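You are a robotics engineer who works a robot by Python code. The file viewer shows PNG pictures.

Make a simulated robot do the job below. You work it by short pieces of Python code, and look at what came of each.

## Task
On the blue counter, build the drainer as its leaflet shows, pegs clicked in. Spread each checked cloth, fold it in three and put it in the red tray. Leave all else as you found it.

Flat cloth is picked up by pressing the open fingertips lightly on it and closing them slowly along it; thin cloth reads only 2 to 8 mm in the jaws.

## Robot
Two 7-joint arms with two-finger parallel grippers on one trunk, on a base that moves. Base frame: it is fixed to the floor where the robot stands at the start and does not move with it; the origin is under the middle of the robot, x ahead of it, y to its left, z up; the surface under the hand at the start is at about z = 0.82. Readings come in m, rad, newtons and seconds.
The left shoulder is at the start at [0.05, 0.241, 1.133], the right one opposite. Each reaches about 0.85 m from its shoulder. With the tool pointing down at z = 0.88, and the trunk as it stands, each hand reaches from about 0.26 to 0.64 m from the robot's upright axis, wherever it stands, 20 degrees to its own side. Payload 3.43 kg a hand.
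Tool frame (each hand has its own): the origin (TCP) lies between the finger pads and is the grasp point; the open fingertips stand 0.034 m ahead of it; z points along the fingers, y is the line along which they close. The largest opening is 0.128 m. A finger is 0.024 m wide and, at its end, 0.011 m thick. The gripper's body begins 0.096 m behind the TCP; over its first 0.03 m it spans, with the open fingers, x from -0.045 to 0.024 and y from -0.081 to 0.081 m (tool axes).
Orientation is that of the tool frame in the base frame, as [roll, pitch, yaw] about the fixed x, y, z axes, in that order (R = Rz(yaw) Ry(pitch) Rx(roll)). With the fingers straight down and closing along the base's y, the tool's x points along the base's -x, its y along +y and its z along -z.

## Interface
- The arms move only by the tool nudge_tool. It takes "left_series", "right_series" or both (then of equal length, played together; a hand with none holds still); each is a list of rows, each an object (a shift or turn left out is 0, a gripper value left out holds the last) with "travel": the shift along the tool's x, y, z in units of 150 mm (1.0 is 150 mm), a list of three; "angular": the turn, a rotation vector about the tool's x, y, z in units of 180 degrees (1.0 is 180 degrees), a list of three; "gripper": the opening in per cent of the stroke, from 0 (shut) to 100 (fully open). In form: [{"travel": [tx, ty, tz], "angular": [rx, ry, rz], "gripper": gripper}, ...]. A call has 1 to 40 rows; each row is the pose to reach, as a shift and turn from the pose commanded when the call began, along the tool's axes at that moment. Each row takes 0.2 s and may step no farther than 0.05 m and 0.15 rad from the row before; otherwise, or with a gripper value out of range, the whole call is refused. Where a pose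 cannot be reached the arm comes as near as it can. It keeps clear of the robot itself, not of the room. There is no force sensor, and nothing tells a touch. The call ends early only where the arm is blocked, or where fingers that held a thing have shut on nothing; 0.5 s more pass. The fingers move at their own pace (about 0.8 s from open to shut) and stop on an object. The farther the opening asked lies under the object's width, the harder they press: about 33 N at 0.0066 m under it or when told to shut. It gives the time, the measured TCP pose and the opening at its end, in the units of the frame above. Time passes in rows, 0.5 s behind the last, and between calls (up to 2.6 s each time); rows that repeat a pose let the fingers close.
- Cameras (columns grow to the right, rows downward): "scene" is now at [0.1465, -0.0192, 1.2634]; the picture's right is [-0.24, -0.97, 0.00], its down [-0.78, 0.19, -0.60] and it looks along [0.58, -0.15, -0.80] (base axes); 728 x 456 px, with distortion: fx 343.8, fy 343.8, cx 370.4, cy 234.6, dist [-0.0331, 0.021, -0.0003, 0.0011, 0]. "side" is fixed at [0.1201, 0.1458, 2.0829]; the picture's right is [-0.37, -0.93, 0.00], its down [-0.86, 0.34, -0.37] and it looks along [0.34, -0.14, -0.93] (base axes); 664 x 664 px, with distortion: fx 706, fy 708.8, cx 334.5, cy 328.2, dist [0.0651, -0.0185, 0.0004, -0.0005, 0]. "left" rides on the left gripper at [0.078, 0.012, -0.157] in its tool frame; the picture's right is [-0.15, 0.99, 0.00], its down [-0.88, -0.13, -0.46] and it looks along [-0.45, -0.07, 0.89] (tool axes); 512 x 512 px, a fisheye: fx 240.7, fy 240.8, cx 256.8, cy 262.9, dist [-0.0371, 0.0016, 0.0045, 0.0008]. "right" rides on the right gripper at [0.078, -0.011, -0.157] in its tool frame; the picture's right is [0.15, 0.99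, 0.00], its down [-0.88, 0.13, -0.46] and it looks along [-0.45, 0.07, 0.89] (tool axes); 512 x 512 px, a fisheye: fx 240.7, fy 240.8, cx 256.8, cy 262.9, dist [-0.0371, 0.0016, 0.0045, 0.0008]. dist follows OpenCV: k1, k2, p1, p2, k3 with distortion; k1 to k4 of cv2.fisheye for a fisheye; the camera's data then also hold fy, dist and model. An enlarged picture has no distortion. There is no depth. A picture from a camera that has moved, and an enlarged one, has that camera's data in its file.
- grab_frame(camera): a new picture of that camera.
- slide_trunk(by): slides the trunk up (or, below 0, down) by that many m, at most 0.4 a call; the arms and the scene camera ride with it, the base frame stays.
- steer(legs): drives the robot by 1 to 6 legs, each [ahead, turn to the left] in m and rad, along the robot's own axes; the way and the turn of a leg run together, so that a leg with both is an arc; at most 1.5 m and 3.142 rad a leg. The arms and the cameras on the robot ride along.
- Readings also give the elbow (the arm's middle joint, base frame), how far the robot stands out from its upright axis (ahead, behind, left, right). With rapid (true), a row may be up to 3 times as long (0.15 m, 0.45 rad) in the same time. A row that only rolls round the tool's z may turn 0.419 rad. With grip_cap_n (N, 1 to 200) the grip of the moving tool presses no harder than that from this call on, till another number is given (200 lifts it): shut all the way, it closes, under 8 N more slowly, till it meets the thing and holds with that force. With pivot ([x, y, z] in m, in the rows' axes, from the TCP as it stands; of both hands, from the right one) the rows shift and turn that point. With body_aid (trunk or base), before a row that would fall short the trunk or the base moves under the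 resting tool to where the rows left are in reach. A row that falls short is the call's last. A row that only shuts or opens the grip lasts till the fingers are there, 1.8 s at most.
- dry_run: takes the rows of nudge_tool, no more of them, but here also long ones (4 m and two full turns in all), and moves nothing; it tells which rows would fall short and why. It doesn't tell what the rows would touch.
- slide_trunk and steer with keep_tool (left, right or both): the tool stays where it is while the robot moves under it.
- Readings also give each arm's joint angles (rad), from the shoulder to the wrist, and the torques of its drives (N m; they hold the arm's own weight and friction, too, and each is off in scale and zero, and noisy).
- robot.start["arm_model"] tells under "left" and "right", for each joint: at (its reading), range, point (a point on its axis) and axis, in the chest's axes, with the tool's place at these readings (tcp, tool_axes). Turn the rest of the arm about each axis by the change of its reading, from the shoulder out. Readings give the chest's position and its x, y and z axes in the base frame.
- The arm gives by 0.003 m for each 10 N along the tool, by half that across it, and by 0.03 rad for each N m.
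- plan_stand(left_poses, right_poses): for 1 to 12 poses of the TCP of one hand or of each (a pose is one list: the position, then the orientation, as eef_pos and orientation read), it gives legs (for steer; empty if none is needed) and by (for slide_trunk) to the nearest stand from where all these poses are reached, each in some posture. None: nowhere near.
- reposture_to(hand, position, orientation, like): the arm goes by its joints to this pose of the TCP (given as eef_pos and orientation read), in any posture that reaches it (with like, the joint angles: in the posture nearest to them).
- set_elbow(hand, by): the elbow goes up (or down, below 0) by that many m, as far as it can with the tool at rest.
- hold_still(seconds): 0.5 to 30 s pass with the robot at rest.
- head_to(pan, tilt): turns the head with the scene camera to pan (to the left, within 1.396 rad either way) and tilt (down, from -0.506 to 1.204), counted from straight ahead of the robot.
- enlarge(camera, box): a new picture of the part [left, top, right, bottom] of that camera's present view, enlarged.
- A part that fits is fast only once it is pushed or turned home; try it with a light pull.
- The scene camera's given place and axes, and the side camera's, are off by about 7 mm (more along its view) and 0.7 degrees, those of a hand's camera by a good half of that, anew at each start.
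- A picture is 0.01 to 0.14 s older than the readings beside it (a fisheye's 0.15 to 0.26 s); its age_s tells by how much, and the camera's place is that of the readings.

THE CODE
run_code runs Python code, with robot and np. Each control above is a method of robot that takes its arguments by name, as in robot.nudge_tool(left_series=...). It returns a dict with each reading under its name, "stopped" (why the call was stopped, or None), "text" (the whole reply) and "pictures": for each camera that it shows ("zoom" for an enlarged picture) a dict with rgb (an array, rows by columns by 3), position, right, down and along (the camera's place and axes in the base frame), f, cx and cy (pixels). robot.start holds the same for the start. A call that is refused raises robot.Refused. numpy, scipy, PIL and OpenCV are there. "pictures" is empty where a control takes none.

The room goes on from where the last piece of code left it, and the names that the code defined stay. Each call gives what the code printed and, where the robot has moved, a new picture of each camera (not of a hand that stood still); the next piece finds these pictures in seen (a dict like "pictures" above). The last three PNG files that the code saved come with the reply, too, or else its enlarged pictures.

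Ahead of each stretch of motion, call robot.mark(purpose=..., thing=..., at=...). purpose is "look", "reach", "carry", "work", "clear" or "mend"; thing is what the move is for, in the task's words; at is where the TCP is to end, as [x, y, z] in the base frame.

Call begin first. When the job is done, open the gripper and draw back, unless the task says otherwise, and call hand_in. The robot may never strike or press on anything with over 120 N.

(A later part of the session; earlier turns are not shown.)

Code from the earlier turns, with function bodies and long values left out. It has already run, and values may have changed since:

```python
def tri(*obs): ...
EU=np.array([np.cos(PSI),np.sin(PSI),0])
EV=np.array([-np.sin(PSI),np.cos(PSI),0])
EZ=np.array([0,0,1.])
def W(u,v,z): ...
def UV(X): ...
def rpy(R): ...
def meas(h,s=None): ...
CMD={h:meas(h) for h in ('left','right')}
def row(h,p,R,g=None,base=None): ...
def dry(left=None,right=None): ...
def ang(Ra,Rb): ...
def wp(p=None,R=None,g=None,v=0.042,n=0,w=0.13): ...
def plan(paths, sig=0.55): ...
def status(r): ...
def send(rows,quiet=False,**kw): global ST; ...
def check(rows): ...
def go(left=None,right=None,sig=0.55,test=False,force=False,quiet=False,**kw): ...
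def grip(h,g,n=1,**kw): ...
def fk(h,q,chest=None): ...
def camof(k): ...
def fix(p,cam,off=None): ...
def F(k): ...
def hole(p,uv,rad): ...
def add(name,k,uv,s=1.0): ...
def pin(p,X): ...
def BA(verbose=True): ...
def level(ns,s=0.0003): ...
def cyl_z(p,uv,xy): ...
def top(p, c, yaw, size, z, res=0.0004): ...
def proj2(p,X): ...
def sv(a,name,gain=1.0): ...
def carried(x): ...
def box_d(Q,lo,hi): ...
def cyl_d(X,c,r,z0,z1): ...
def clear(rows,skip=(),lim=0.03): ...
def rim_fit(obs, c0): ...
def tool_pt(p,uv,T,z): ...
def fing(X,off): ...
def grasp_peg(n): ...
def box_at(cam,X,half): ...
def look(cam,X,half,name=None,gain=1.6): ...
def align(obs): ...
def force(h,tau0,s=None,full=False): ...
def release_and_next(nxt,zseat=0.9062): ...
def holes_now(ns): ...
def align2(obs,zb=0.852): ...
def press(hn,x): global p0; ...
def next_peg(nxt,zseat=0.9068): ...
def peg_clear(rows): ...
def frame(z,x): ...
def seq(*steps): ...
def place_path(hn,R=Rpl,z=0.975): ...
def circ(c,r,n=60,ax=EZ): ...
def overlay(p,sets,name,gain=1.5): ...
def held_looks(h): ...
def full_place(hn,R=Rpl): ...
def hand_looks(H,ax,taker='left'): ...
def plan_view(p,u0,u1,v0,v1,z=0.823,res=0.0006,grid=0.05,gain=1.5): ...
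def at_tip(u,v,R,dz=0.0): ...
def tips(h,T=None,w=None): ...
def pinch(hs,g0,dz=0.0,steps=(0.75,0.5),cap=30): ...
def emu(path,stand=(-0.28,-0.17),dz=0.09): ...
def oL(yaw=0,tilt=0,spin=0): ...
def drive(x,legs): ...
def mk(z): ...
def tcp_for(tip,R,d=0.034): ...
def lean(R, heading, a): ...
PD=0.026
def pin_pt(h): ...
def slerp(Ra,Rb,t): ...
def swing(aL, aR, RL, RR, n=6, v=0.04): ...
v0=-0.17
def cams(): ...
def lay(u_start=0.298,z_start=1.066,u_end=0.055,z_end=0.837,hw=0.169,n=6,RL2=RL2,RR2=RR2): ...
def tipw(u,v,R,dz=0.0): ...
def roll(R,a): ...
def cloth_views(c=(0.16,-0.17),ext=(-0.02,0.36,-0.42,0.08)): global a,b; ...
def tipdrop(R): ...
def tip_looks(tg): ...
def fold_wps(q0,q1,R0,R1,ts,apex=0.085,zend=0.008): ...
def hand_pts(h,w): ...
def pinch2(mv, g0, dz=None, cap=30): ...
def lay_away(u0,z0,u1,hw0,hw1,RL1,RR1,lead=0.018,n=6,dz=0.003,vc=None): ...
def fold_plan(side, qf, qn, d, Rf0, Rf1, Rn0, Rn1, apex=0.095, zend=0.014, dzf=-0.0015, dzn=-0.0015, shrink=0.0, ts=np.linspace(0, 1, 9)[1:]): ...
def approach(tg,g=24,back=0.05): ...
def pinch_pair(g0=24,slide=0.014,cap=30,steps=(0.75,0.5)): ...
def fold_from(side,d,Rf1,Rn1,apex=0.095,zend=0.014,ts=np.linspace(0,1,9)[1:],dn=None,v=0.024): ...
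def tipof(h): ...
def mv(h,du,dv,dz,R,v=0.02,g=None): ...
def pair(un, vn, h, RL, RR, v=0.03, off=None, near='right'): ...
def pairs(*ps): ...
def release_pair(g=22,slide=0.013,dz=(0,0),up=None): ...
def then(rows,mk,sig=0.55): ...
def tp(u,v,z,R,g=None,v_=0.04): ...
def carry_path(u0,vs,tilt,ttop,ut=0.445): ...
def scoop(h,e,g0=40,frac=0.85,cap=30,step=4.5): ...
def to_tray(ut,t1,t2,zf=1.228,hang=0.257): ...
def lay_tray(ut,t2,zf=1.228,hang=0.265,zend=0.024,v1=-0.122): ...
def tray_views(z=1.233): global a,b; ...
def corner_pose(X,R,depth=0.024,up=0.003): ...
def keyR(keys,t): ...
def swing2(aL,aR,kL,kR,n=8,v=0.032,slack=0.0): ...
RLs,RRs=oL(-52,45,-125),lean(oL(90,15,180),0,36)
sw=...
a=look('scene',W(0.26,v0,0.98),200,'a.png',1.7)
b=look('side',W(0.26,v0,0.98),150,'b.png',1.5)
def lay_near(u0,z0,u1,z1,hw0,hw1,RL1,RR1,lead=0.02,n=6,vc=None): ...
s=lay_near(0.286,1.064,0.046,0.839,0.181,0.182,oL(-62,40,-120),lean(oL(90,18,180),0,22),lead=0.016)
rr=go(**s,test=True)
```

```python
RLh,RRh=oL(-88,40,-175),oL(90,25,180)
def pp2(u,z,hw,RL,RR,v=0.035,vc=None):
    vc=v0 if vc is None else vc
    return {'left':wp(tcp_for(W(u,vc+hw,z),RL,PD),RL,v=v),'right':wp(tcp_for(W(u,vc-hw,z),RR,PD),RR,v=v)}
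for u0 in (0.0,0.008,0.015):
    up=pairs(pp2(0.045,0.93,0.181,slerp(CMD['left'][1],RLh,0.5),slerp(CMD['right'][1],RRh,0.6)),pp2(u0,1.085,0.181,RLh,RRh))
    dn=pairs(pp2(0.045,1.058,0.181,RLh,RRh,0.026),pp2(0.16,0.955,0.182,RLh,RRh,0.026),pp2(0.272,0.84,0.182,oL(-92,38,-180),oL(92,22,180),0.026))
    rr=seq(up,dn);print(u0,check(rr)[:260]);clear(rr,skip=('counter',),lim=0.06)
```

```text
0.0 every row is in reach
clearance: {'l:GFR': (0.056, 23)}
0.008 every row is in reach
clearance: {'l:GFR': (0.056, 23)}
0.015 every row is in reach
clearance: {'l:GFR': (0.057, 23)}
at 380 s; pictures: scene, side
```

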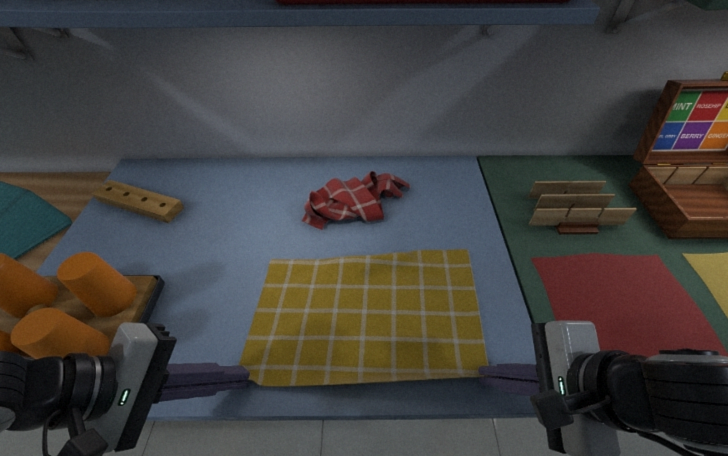

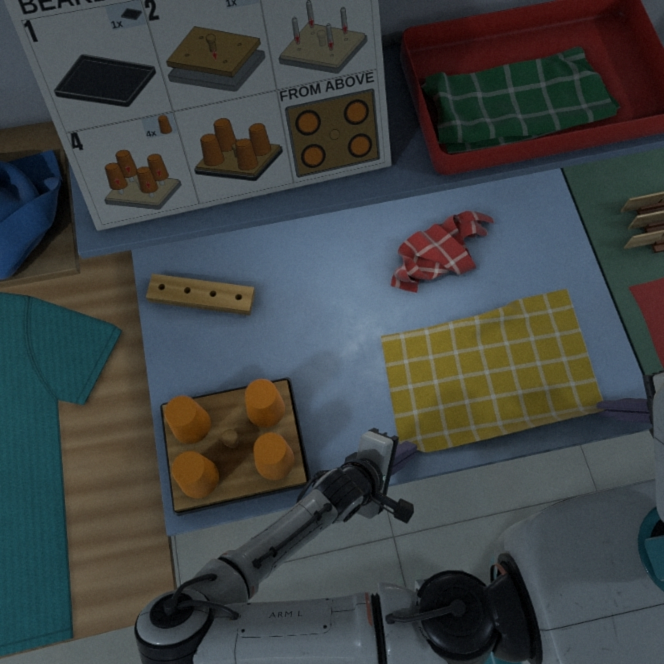

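```python
up=pairs(pp2(0.045,0.93,0.181,slerp(CMD['left'][1],RLh,0.5),slerp(CMD['right'][1],RRh,0.6)),pp2(0.0,1.085,0.181,RLh,RRh))
robot.mark(purpose='mend',thing='yellow checked cloth',at=list(map(float,up['right'][-1]['p'])))
r=go(**up,sig=0.8)
a=look('scene',W(0.0,v0,0.95),260,'a.png',1.6);b=look('left',W(0.0,-0.08,0.88),90,'b.png',2.0);c=look('right',W(0.0,-0.26,0.88),90,'c.png',1.6)
```

```text
t 382.7 stopped=None
 left p=[ 0.2733 -0.0506  1.1044] dp(mm)=[-0.5 -1.  -0.5] dR(deg)=[-0.06 -0.24  0.18] w=0.0017 q=[ 1.772  1.641 -1.492  2.435  2.241 -1.234  2.295]
 right p=[ 0.2129 -0.4345  1.1094] dp(mm)=[-0.2 -0.   0.8] dR(deg)=[-0.09 -0.07  0.03] w=0.0019 q=[ 2.07   1.375 -1.646  2.445 -0.993  1.368 -0.466]
at 385 s; pictures: scene, right, left, side, a.png, b.png, c.png
```

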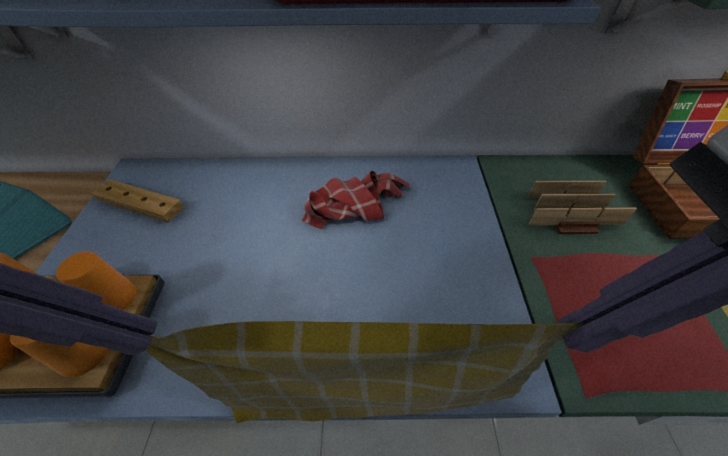

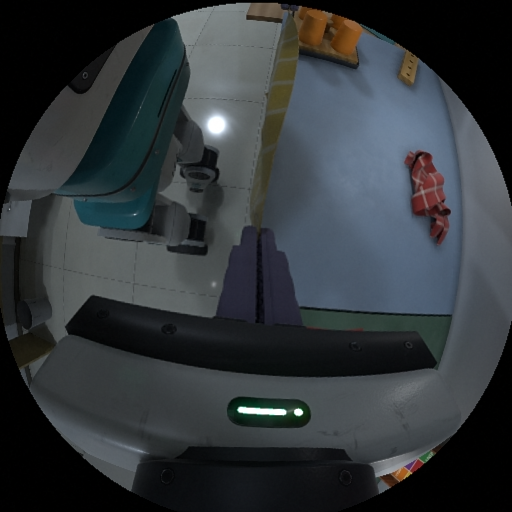

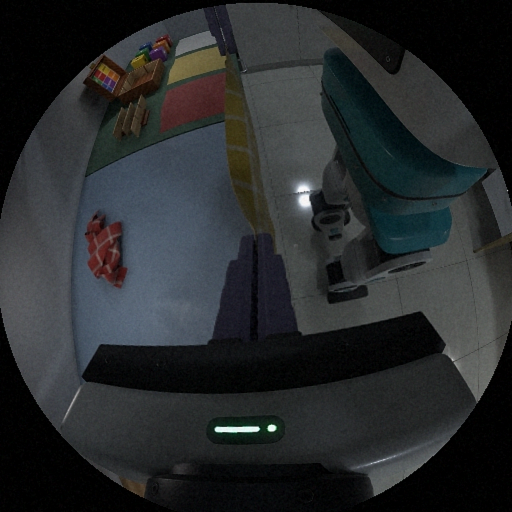

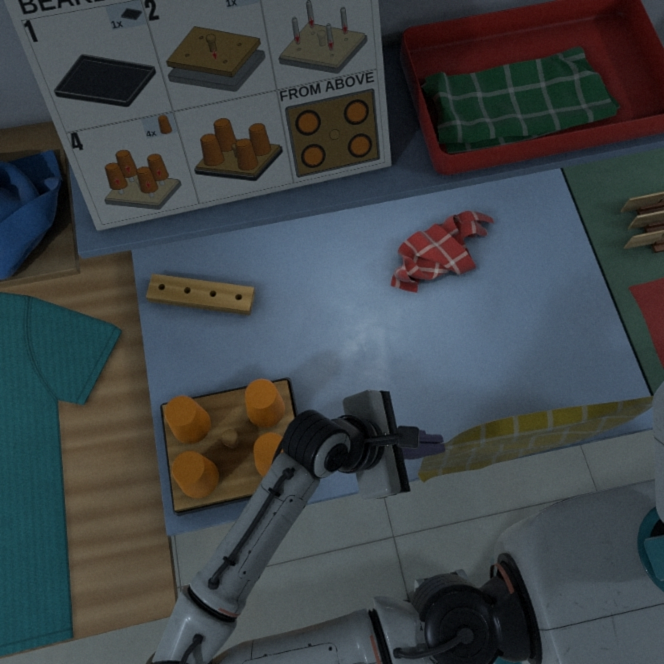

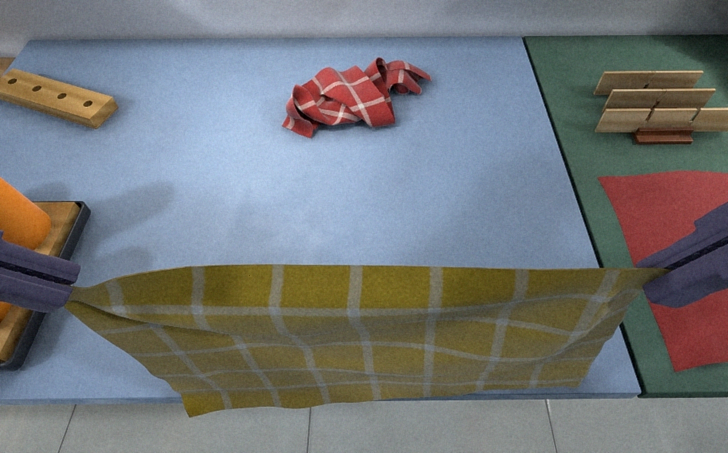

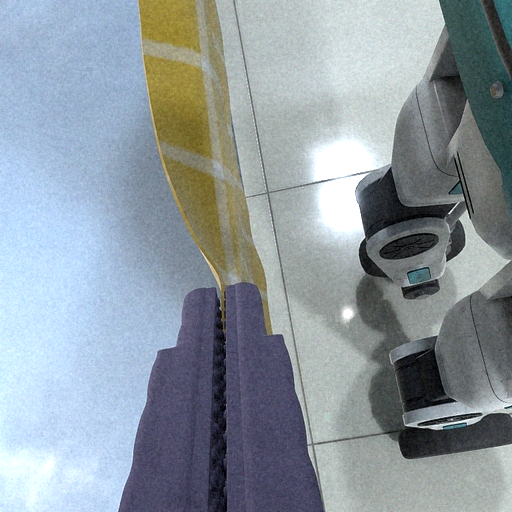

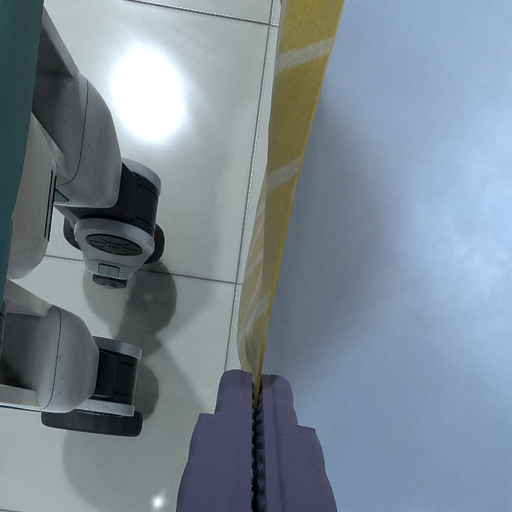

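```python
dn=pairs(pp2(0.018,1.066,0.181,RLh,RRh,0.022),pp2(0.075,1.040,0.181,RLh,RRh,0.026),pp2(0.175,0.948,0.182,RLh,RRh,0.026),pp2(0.272,0.840,0.182,oL(-94,38,-180),oL(94,22,180),0.024))
rr=go(**dn,test=True);clear(rr,lim=0.05)
robot.mark(purpose='work',thing='yellow checked cloth (spread it)',at=list(map(float,dn['right'][-1]['p'])))
r=go(**dn)
cloth_views()
```

```text
17 rows: every row is in reach
clearance: {'l:counter': (0.006, 16), 'r:counter': (0.008, 16)}
t 389.3 stopped=None
 left p=[ 0.544  -0.0936  0.8617] dp(mm)=[-0.1 -1.3  1.2] dR(deg)=[-0.3 -0.1  0.1] w=0.0017 q=[ 1.281  0.717 -1.663  1.072  2.231 -1.108  1.576]
 right p=[ 0.4827 -0.4775  0.8646] dp(mm)=[ 0.3 -0.4  0.5] dR(deg)=[0.12 0.01 0.14] w=0.0019 q=[ 1.436  0.663 -1.819  1.236 -1.178  1.059 -1.218]
at 389 s; pictures: scene, right, left, side, a.png, b.png
```

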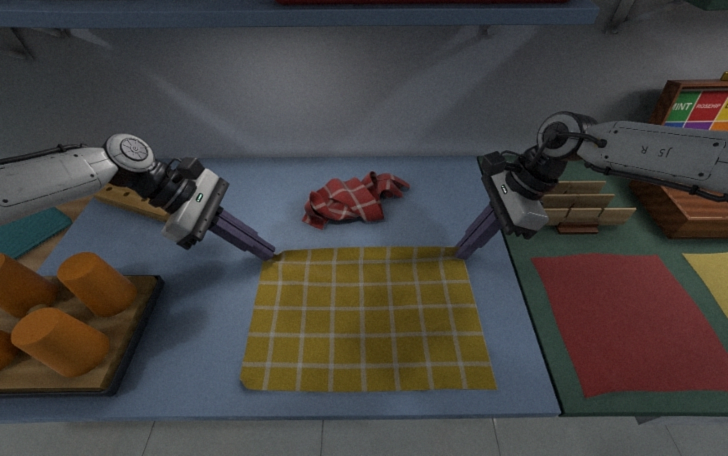

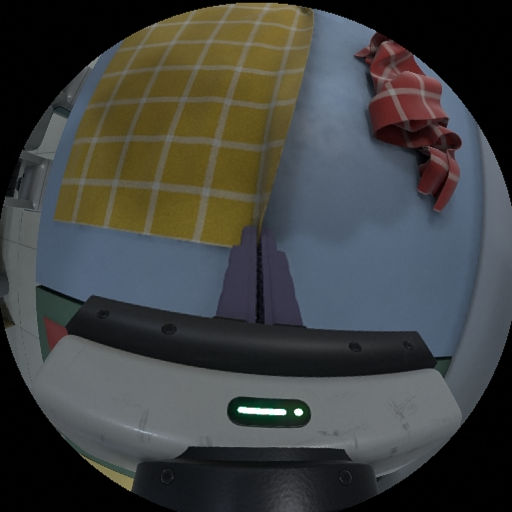

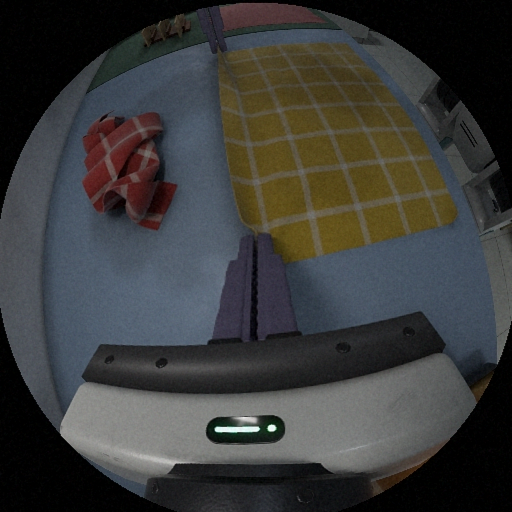

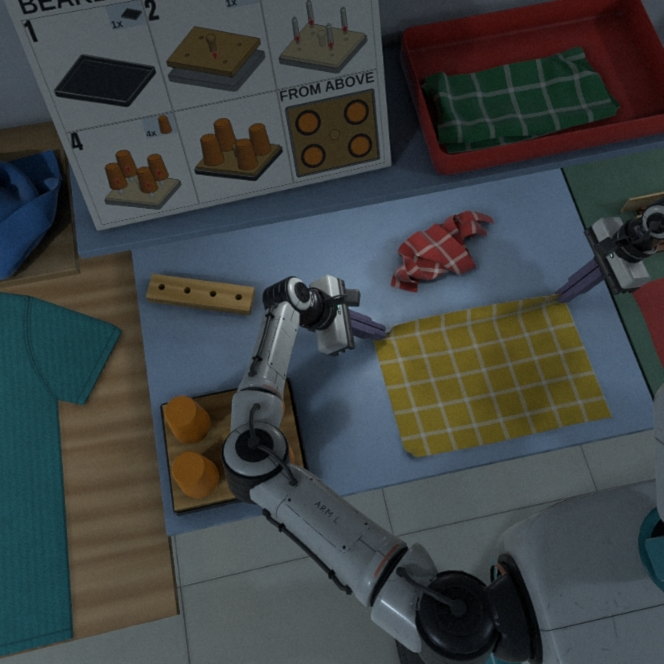

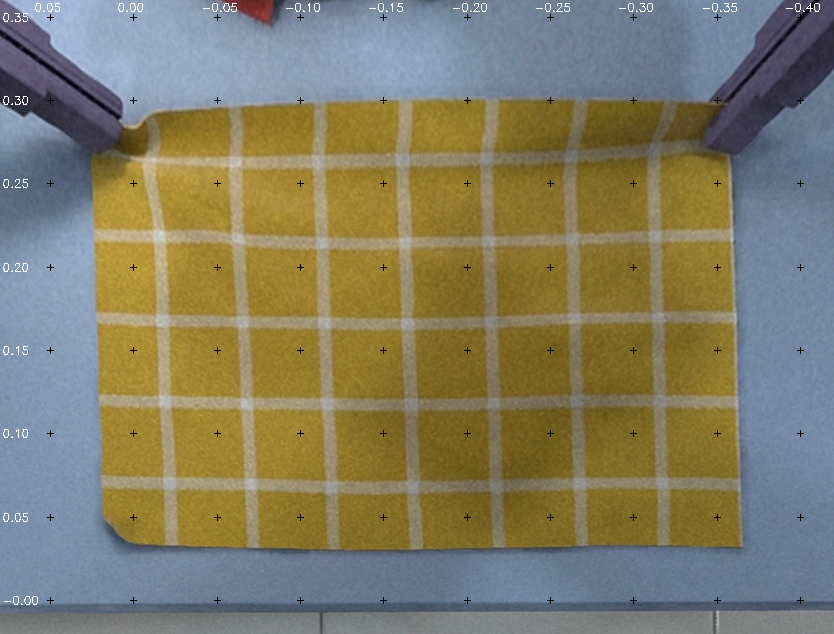

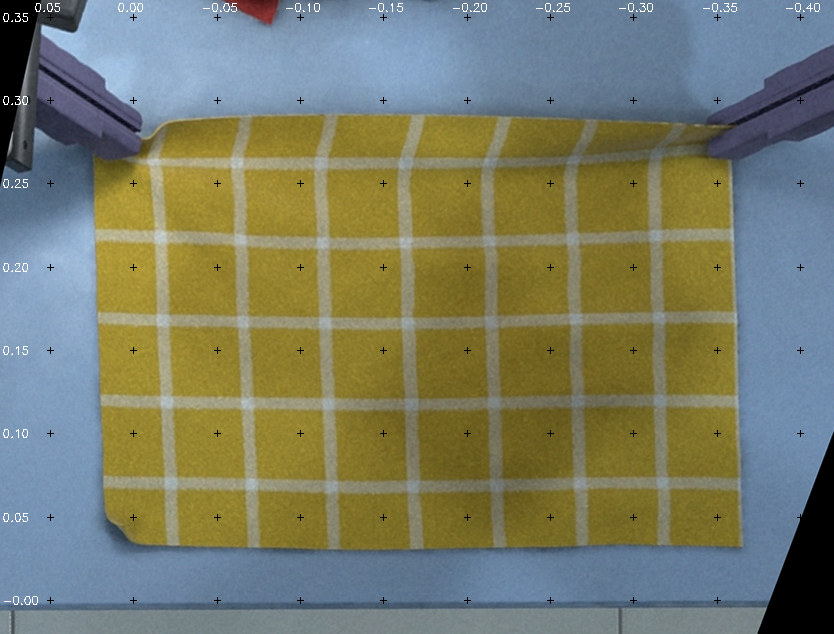

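```python
rows={h:[(CMD[h][0],CMD[h][1],22),(CMD[h][0]+0.008*EU,CMD[h][1],24),(CMD[h][0]+0.018*EU+0.002*EZ,CMD[h][1],24)] for h in ('left','right')}
allr=then(rows,lambda:{'left':[wp(CMD['left'][0]+0.02*EZ+0.006*EU+0.01*EV,v=0.025),wp(CMD['left'][0]+0.04*EZ+0.028*EV,oL(-90,36,-180))],
    'right':[wp(CMD['right'][0]+0.025*EZ+0.006*EU,v=0.025),wp(CMD['right'][0]+0.06*EZ-0.03*EU+0.005*EV,oL(90,22,180))]})
print(check(allr));clear(allr,skip=('counter',),lim=0.06)
robot.mark(purpose='clear',thing='yellow checked cloth',at=list(map(float,allr['right'][-1][0])))
r=send(allr)
cloth_views()
```

```text
every row is in reach
clearance: {'l:shelf': (0.058, 6), 'l:GFR': (0.057, 0), 'r:shelf': (0.032, 5), 'r:rimF': (0.057, 5), 'r:rimR': (0.056, 5)}
t 391.6 stopped=None
 left p=[ 0.5659 -0.0672  0.9019] dp(mm)=[-0.4  0.3 -0.6] dR(deg)=[-0.22 -0.04 -0.02] w=0.0308 q=[ 1.363  0.766 -1.655  1.082  2.199 -1.162  1.669]
 right p=[ 0.471  -0.4704  0.9261] dp(mm)=[-0.3 -0.1 -0. ] dR(deg)=[-0.16 -0.28  0.  ] w=0.0310 q=[ 1.588  0.747 -1.852  1.431 -1.187  1.08  -1.019]
at 392 s; pictures: scene, right, left, side, a.png, b.png
```

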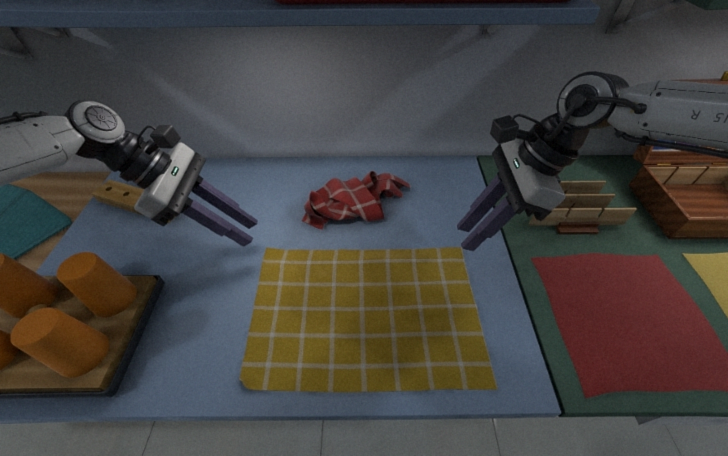

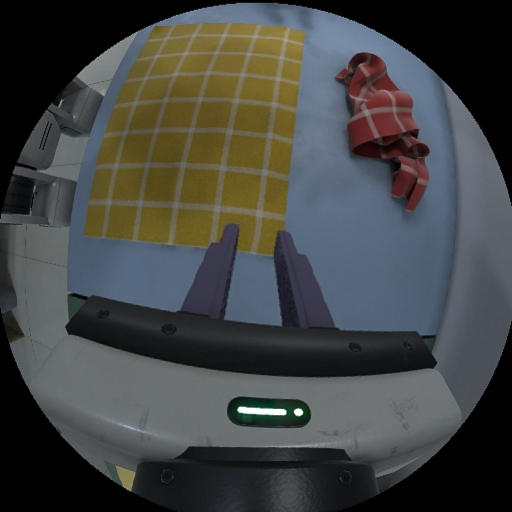

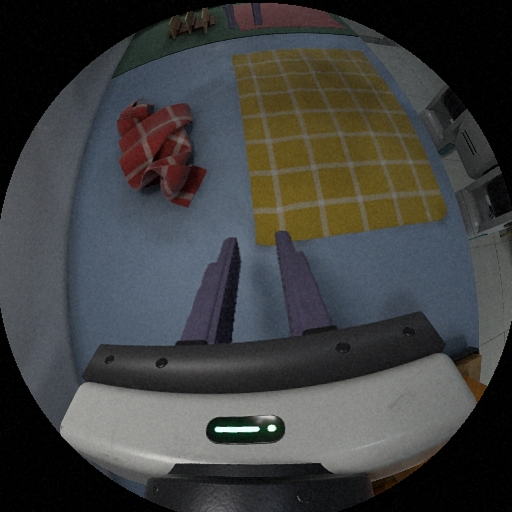

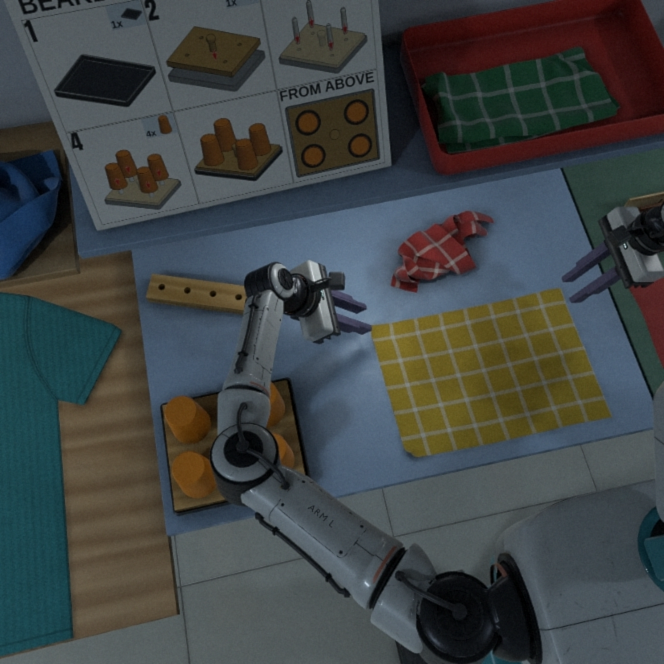

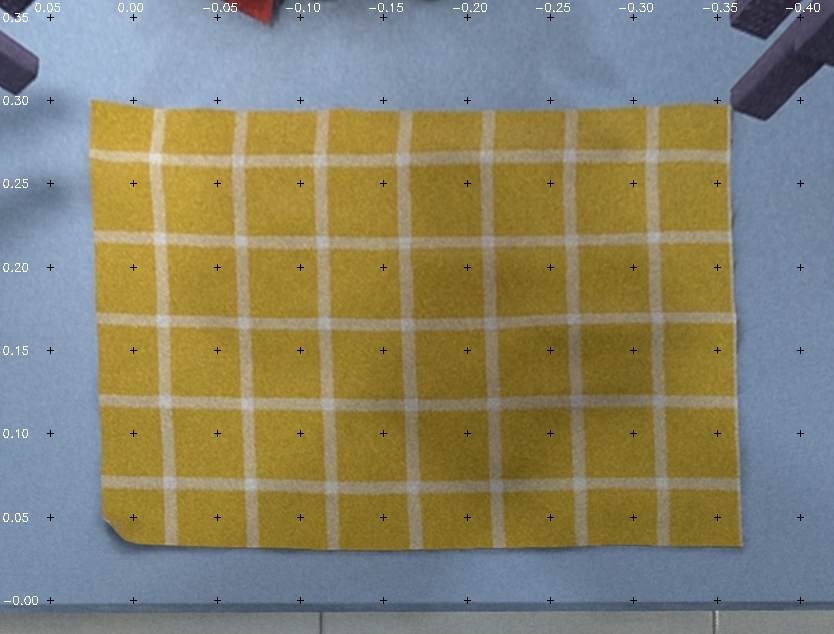

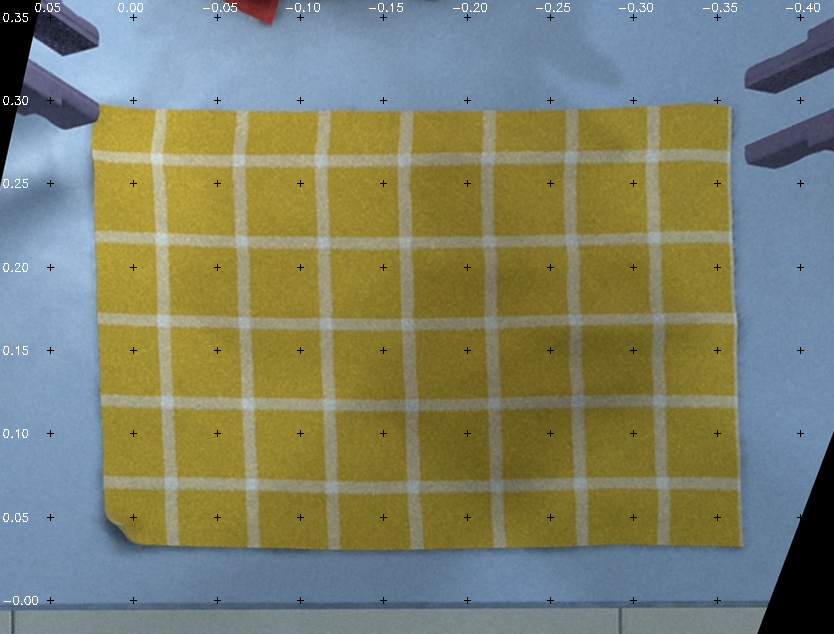

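```python
def zfold_paths(vR,un,off,sp,lt=14):
    P=lambda v,h,RL,RR,v_=0.034:pair(un,vR+v,h,RL,RR,v=v_,off=np.array(off))
    LL=lambda t,l=0:lean(oL(-90,t,sp),0,l)
    A=pairs(P(0.345,0.04,LL(38,2),oL(90,16,180),0.025),P(0.24,0.135,LL(30,8),oL(90,28,180)),P(0.158,0.215,LL(24,lt),oL(90,38,180)),P(0.146,0.238,LL(22,lt),oL(90,40,180),0.02))
    B=pairs(P(0.100,0.217,LL(26,lt-2),oL(90,38,180),0.026),P(0.0,0.100,LL(36,4),oL(90,33,180),0.028))
    C=pairs(P(0.035,0.092,LL(38,3),oL(90,30,180),0.022),P(0.080,0.052,LL(40,1),oL(90,24,180),0.022),P(0.113,0.017,LL(40,0),oL(90,18,180),0.018))
    return A,B,C
RL0,RR0=oL(-89,40,-180),oL(91,13,180)
tg={'left':(tipw(0.276,0.0155,RL0,-0.0015),RL0),'right':(tipw(0.056,0.009,RR0,-0.0015),RR0)}
ap={'left':[wp(),wp(tg['left'][0]+0.03*EZ+0.008*EV,RL0,24),wp(tg['left'][0]+0.012*EZ,v=0.03),wp(tg['left'][0],v=0.012)],
    'right':[tp(0.13,-0.17,0.90,oL(90,18,180),24),wp(tg['right'][0]+0.04*EZ-0.01*EV,RR0),wp(tg['right'][0]+0.012*EZ,v=0.03),wp(tg['right'][0],v=0.012)]}
tl=UV(tg['left'][0]+0.03*RL0[:,2]);tr=UV(tg['right'][0]+0.03*RR0[:,2]);print(tl,tr)
off=(tl[0]-tr[0]-0.028,tl[1]-tr[1]);un=tr[0]+0.014
A,B,C=zfold_paths(-0.365,un,off,-180)
rr=seq(ap,A,B,C);print(len(rr['left']),check(rr)[:600]);clear(rr,skip=('counter',),lim=0.06)
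```

```text
[0.2761 0.0094 0.8296] [0.0559 0.0131 0.8263]
46 every row is in reach
clearance: {'l:shelf': (0.021, 27), 'l:rimF': (0.036, 29), 'l:rimL': (0.048, 24), 'l:GFR': (0.054, 10), 'r:shelf': (0.039, 0)}
at 392 s; pictures: scene, side
```

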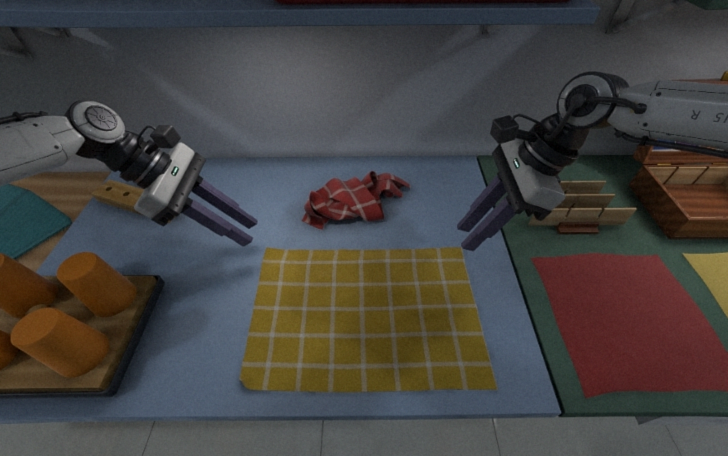

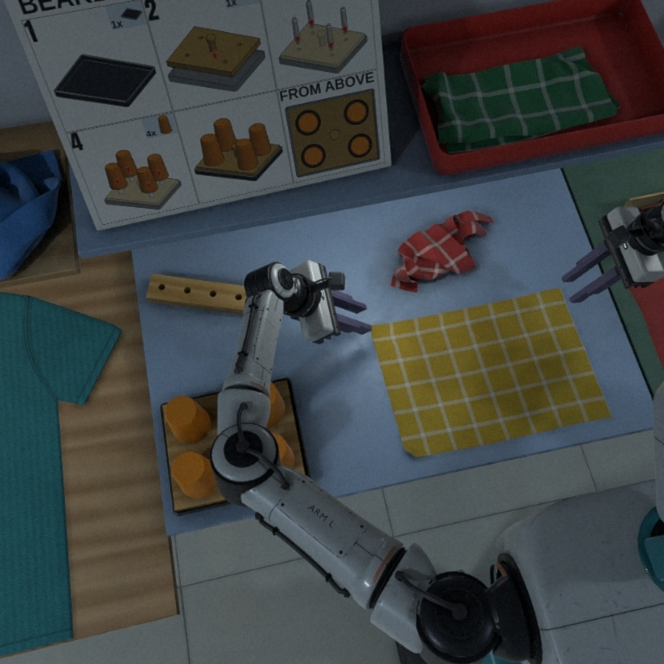

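```python
tg['right']=(tipw(0.058,0.007,RR0,-0.0015),RR0)
ap['right']=[tp(0.13,-0.17,0.90,oL(90,18,180),24),wp(tg['right'][0]+0.04*EZ-0.01*EV,RR0),wp(tg['right'][0]+0.012*EZ,v=0.03),wp(tg['right'][0],v=0.012)]
robot.mark(purpose='reach',thing='yellow checked cloth',at=list(map(float,tg['right'][0])))
r=go(**ap)
def pinch_pair(g0=24,slide=0.014,cap=30):
    pl,pr=pin_pt('left'),pin_pt('right');e=pl-pr;e[2]=0;e/=np.linalg.norm(e);rows={}
    for h,s in (('left',-1),('right',1)):
        p,R=CMD[h];q=lambda k:p+s*slide*k*e
        rows[h]=[(q(0.2),R,g0-4),(q(0.45),R,g0-8),(q(0.7),R,g0-12),(q(0.9),R,0),(q(1.0),R,0),(q(1.0),R,0),(q(1.0),R,0)]
    return send(rows,grip_cap_n=cap)
r=pinch_pair()
look('left',pin_pt('left'),55,'a.png',2.0);look('right',pin_pt('right'),55,'b.png',1.6)
```

```text
t 395.0 stopped=None
 left p=[ 0.5468 -0.0929  0.8553] dp(mm)=[-0.  -0.8  2.7] dR(deg)=[-0.01 -0.16 -0.02] w=0.0310 q=[ 1.257  0.747 -1.662  1.103  2.258 -1.035  1.614]
 right p=[ 0.3271 -0.0821  0.8578] dp(mm)=[-0.9 -0.2  2.3] dR(deg)=[-0.09  0.1  -0.11] w=0.0310 q=[ 1.532 -0.232 -1.974  1.464 -1.595  0.951  0.134]
t 396.5 stopped=None
 left p=[ 0.5341 -0.0909  0.8552] dp(mm)=[ 1.1 -0.9  2.6] dR(deg)=[-0.41 -0.1   0.26] w=0.0036 q=[ 1.25   0.794 -1.662  1.182  2.246 -1.002  1.639]
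 right p=[ 0.3409 -0.0836  0.8578] dp(mm)=[-0.9  0.4  2.3] dR(deg)=[0.12 0.01 0.05] w=0.0023 q=[ 1.524 -0.227 -1.967  1.422 -1.578  0.955  0.079]
at 397 s; pictures: scene, right, left, side, a.png, b.png
```

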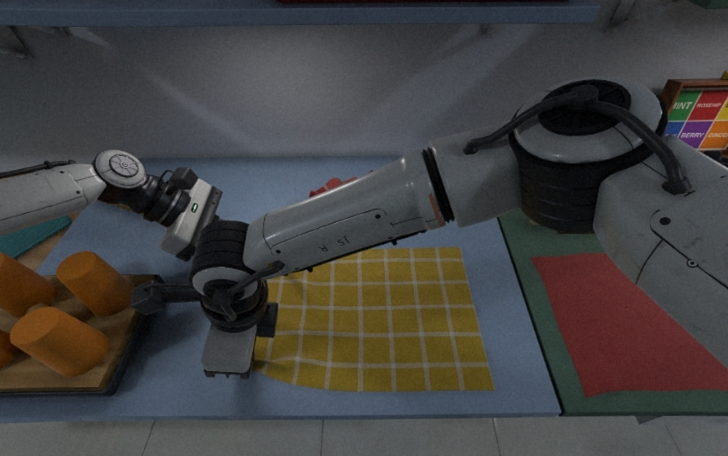

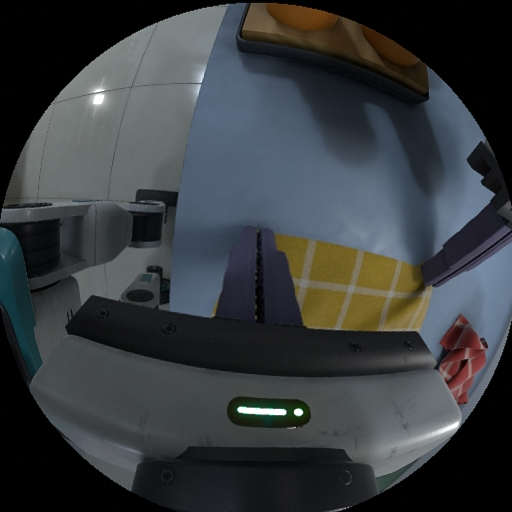

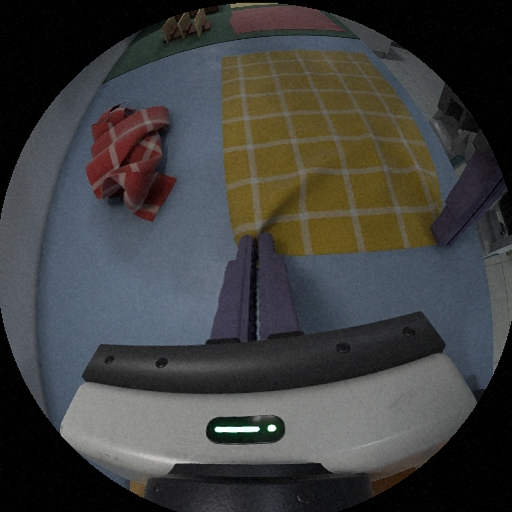

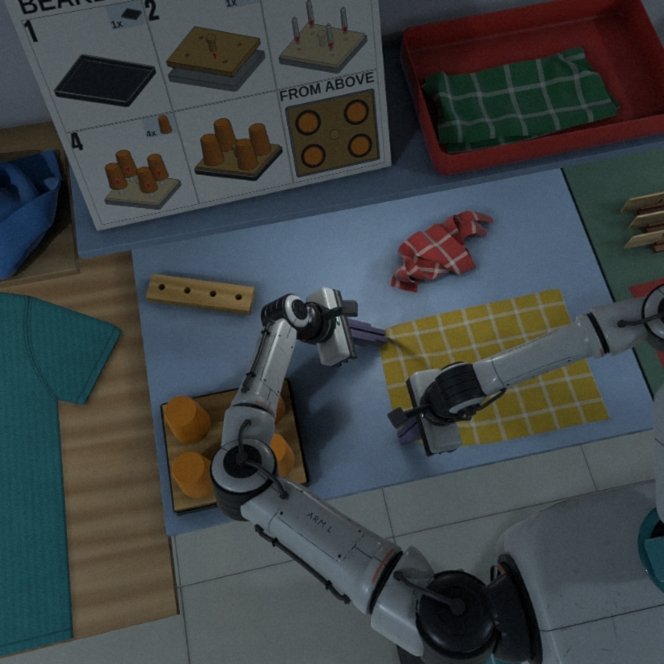

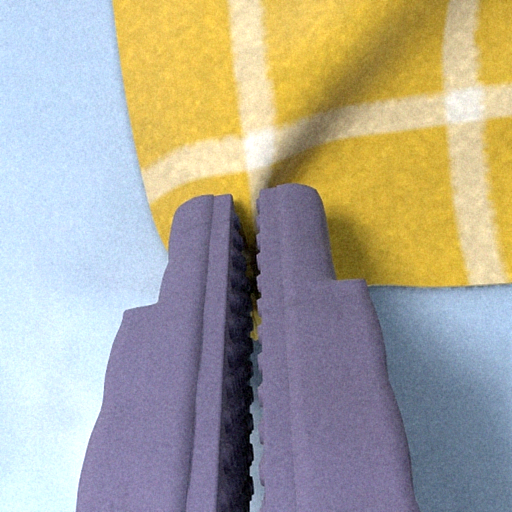

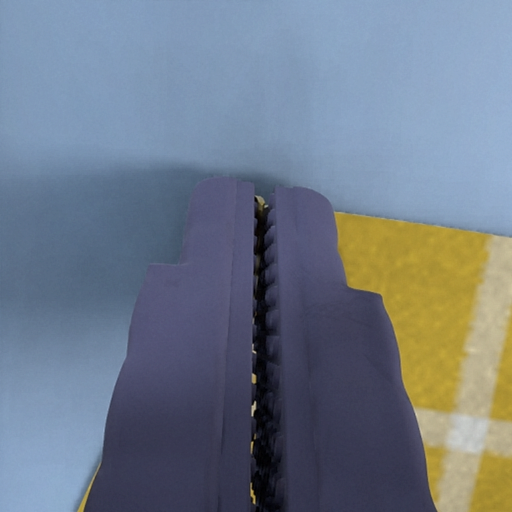

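```python
tl,tr=UV(tipof('left')),UV(tipof('right'));off=tl[:2]-tr[:2];un=tr[0];print(tl,tr)
A,B,C=zfold_paths(-0.365,un,off,-180,lt=17)
AB={h:A[h]+B[h] for h in A}
rr=go(**AB,test=True,sig=0.45);clear(rr,skip=('counter',),lim=0.05)
robot.mark(purpose='work',thing='yellow checked cloth (fold it in three)',at=list(map(float,AB['right'][-1]['p'])))
r=go(**AB,sig=0.45)
cloth_views(c=(0.16,-0.28),ext=(-0.02,0.36,-0.44,-0.1))
```

```text
[0.2621 0.0093 0.8296] [0.0719 0.0112 0.8263]
20 rows: every row is in reach
clearance: {'l:shelf': (0.029, 12), 'l:rimF': (0.044, 12)}
t 401.0 stopped=None
 left p=[ 0.4715 -0.4631  0.9429] dp(mm)=[-0.7 -0.2 -0.8] dR(deg)=[-0.16 -0.36  0.02] w=0.0023 q=[ 1.468 -0.03  -1.724  1.033  1.878 -0.82   2.466]
 right p=[ 0.2816 -0.4653  0.9453] dp(mm)=[ 0.5 -0.4  0.6] dR(deg)=[ 0.11 -0.04  0.11] w=0.0023 q=[ 1.588  1.36  -1.88   2.18  -1.267  0.934 -0.937]
at 401 s; pictures: scene, right, left, side, a.png, b.png
```

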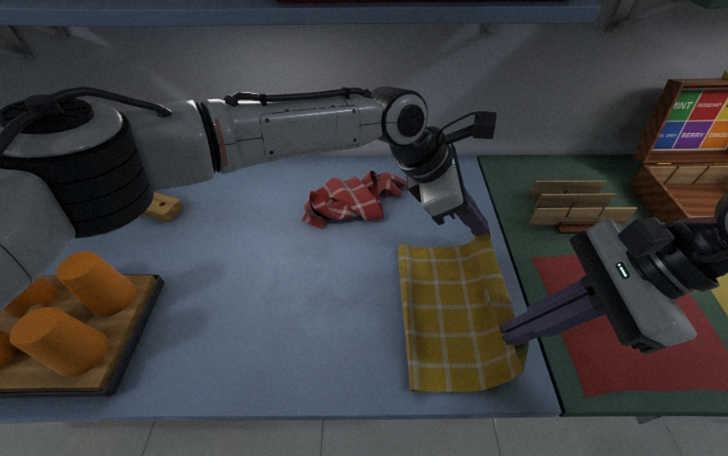

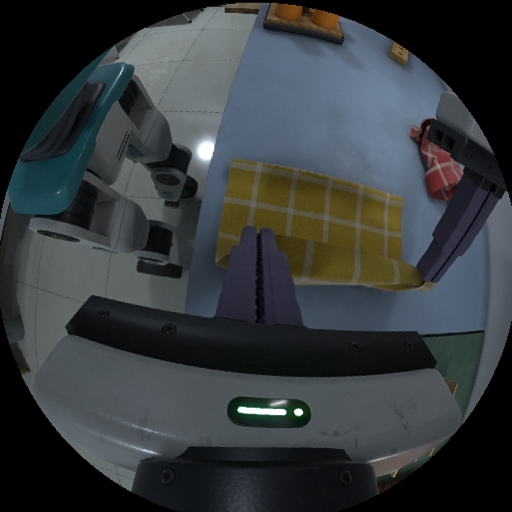

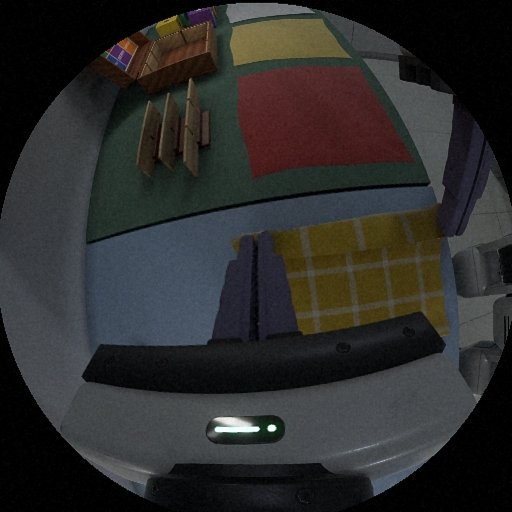

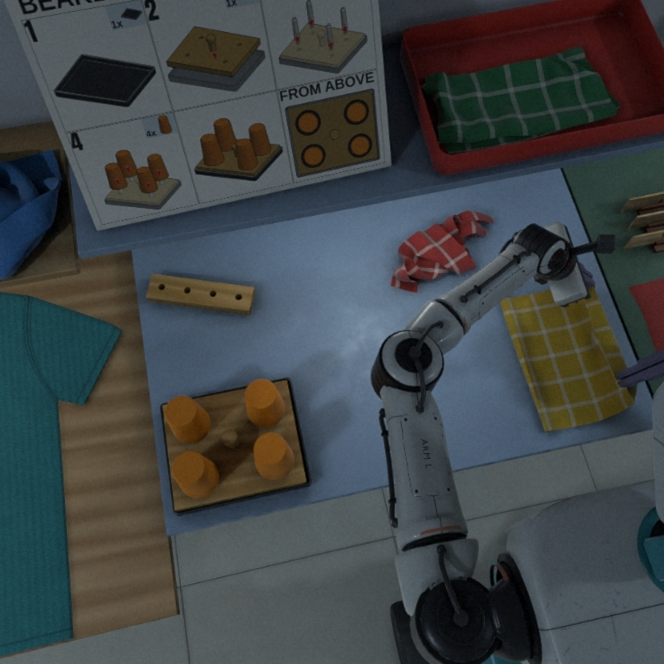

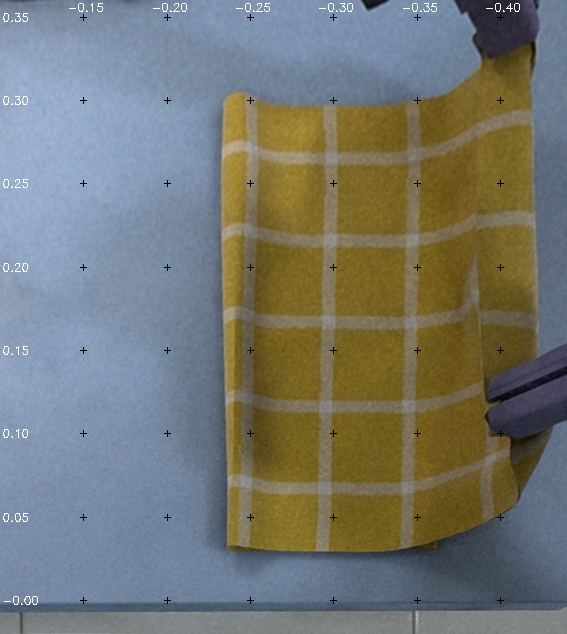

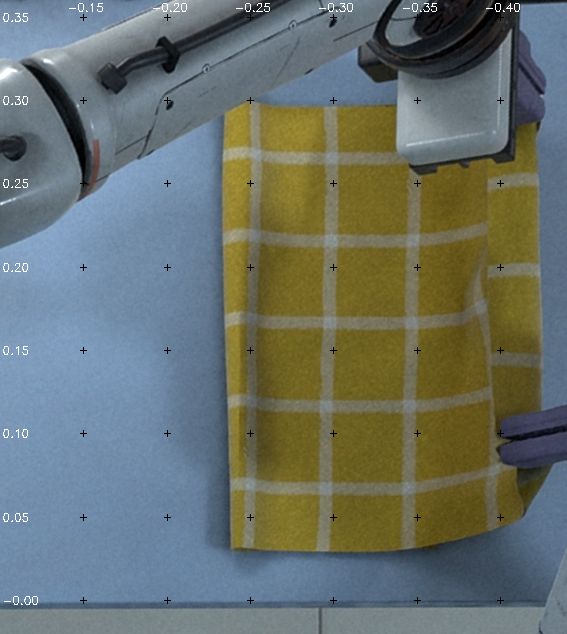

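```python
for h in C: C[h][-1]['p']=C[h][-1]['p']+0.002*EV
rr=go(**C,test=True);clear(rr,lim=0.05)
robot.mark(purpose='work',thing='yellow checked cloth (fold it in three)',at=list(map(float,C['right'][-1]['p'])))
r=go(**C)
cloth_views(c=(0.16,-0.28),ext=(-0.02,0.36,-0.44,-0.1))
```

```text
10 rows: every row is in reach
clearance: {'l:counter': (0.006, 9), 'r:counter': (0.009, 9)}
t 403.4 stopped=None
 left p=[ 0.4917 -0.3486  0.8588] dp(mm)=[-0.6 -0.6 -0.7] dR(deg)=[-0.03 -0.24  0.08] w=0.0023 q=[ 1.257  0.269 -1.669  1.126  1.96  -0.791  2.15 ]
 right p=[ 0.3004 -0.345   0.8652] dp(mm)=[ 0.1 -0.6  0.2] dR(deg)=[0.04 0.3  0.05] w=0.0023 q=[ 1.491  0.733 -1.969  2.119 -1.819  0.911 -0.143]
at 403 s; pictures: scene, right, left, side, a.png, b.png
```

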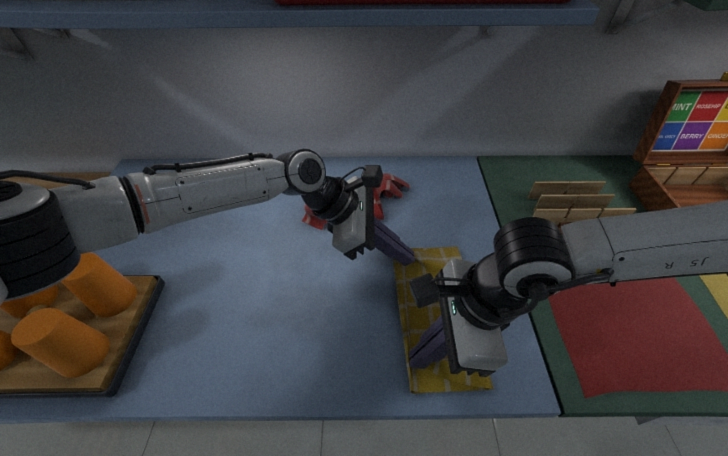

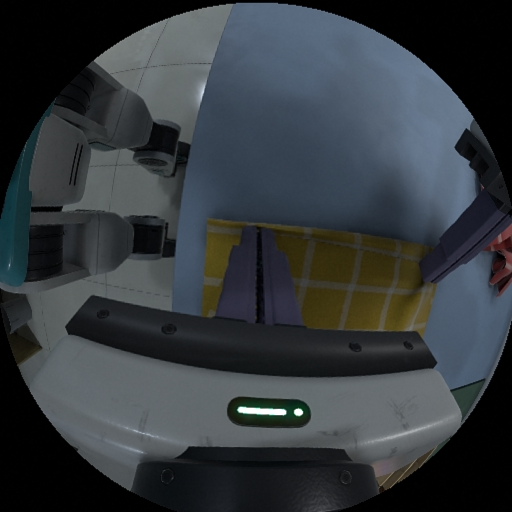

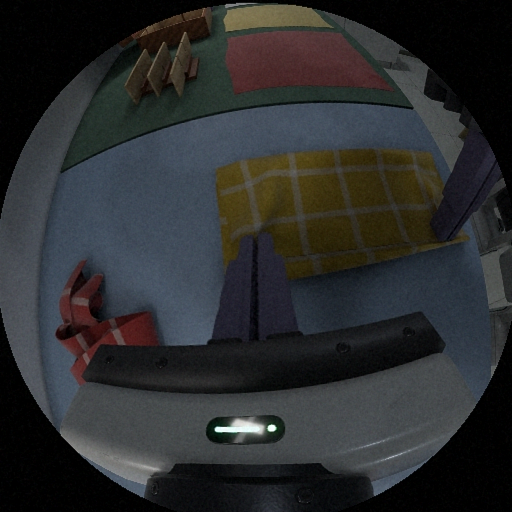

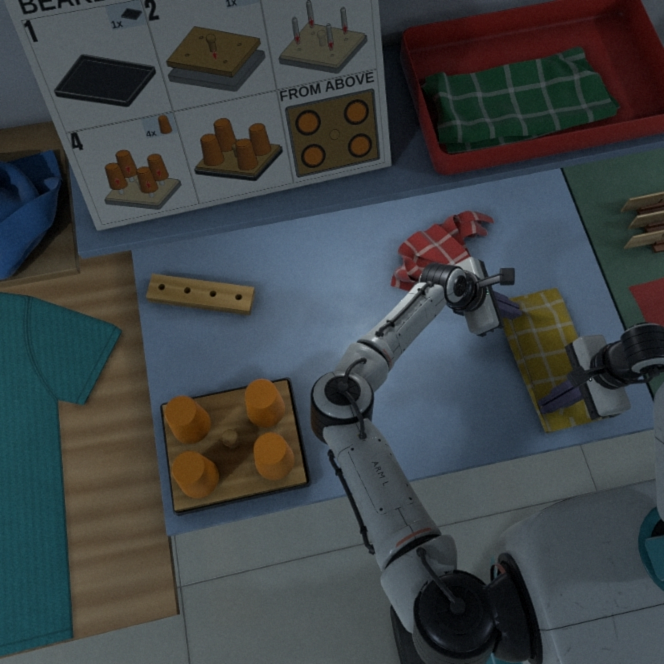

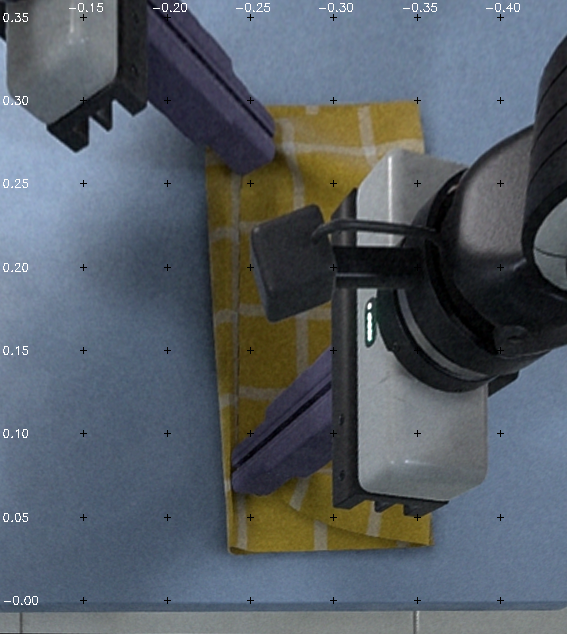

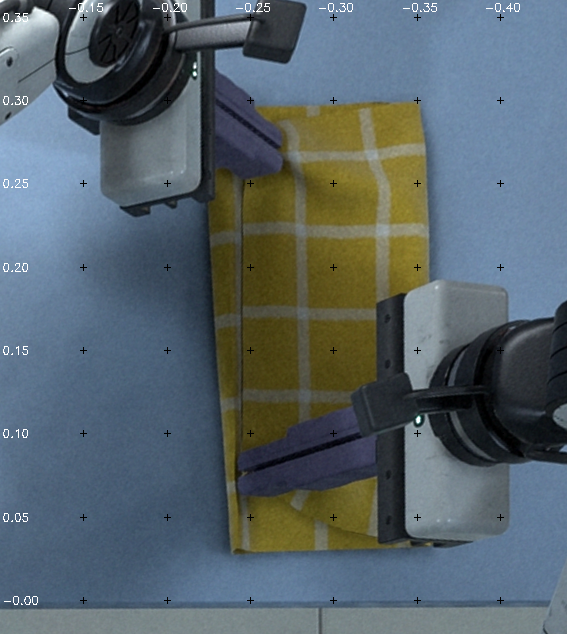

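```python
rows=release_pair(dz=(-0.001,-0.004))
Rp=lean(oL(91,55,180),0,3.5)
allr=then(rows,lambda:{'left':[wp(CMD['left'][0]+0.025*EZ+0.005*EV,v=0.03),tp(0.275,-0.12,0.90,oL(-85,40,-180))],
    'right':[wp(CMD['right'][0]+0.025*EZ,v=0.03),tp(0.048,-0.325,0.885,Rp,40)]})
print(check(allr));clear(allr,skip=('counter',),lim=0.06)
robot.mark(purpose='clear',thing='yellow checked cloth',at=list(map(float,allr['right'][-1][0])))
r=send(allr)
cloth_views(c=(0.16,-0.28),ext=(-0.02,0.36,-0.44,-0.1))
```

```text
every row is in reach
clearance: {}
t 406.9 stopped=None
 left p=[ 0.5233 -0.22    0.9225] dp(mm)=[-0.8 -0.5 -0.5] dR(deg)=[0.02 0.16 0.01] w=0.0283 q=[ 1.375  0.639 -1.646  1.381  2.033 -0.883  2.15 ]
 right p=[ 0.2618 -0.4301  0.9026] dp(mm)=[-0.  -0.4  0.4] dR(deg)=[-0.17  0.22 -0.05] w=0.0513 q=[ 1.201  1.386 -1.836  2.072 -0.768  0.637 -1.681]
at 407 s; pictures: scene, right, left, side, a.png, b.png
```

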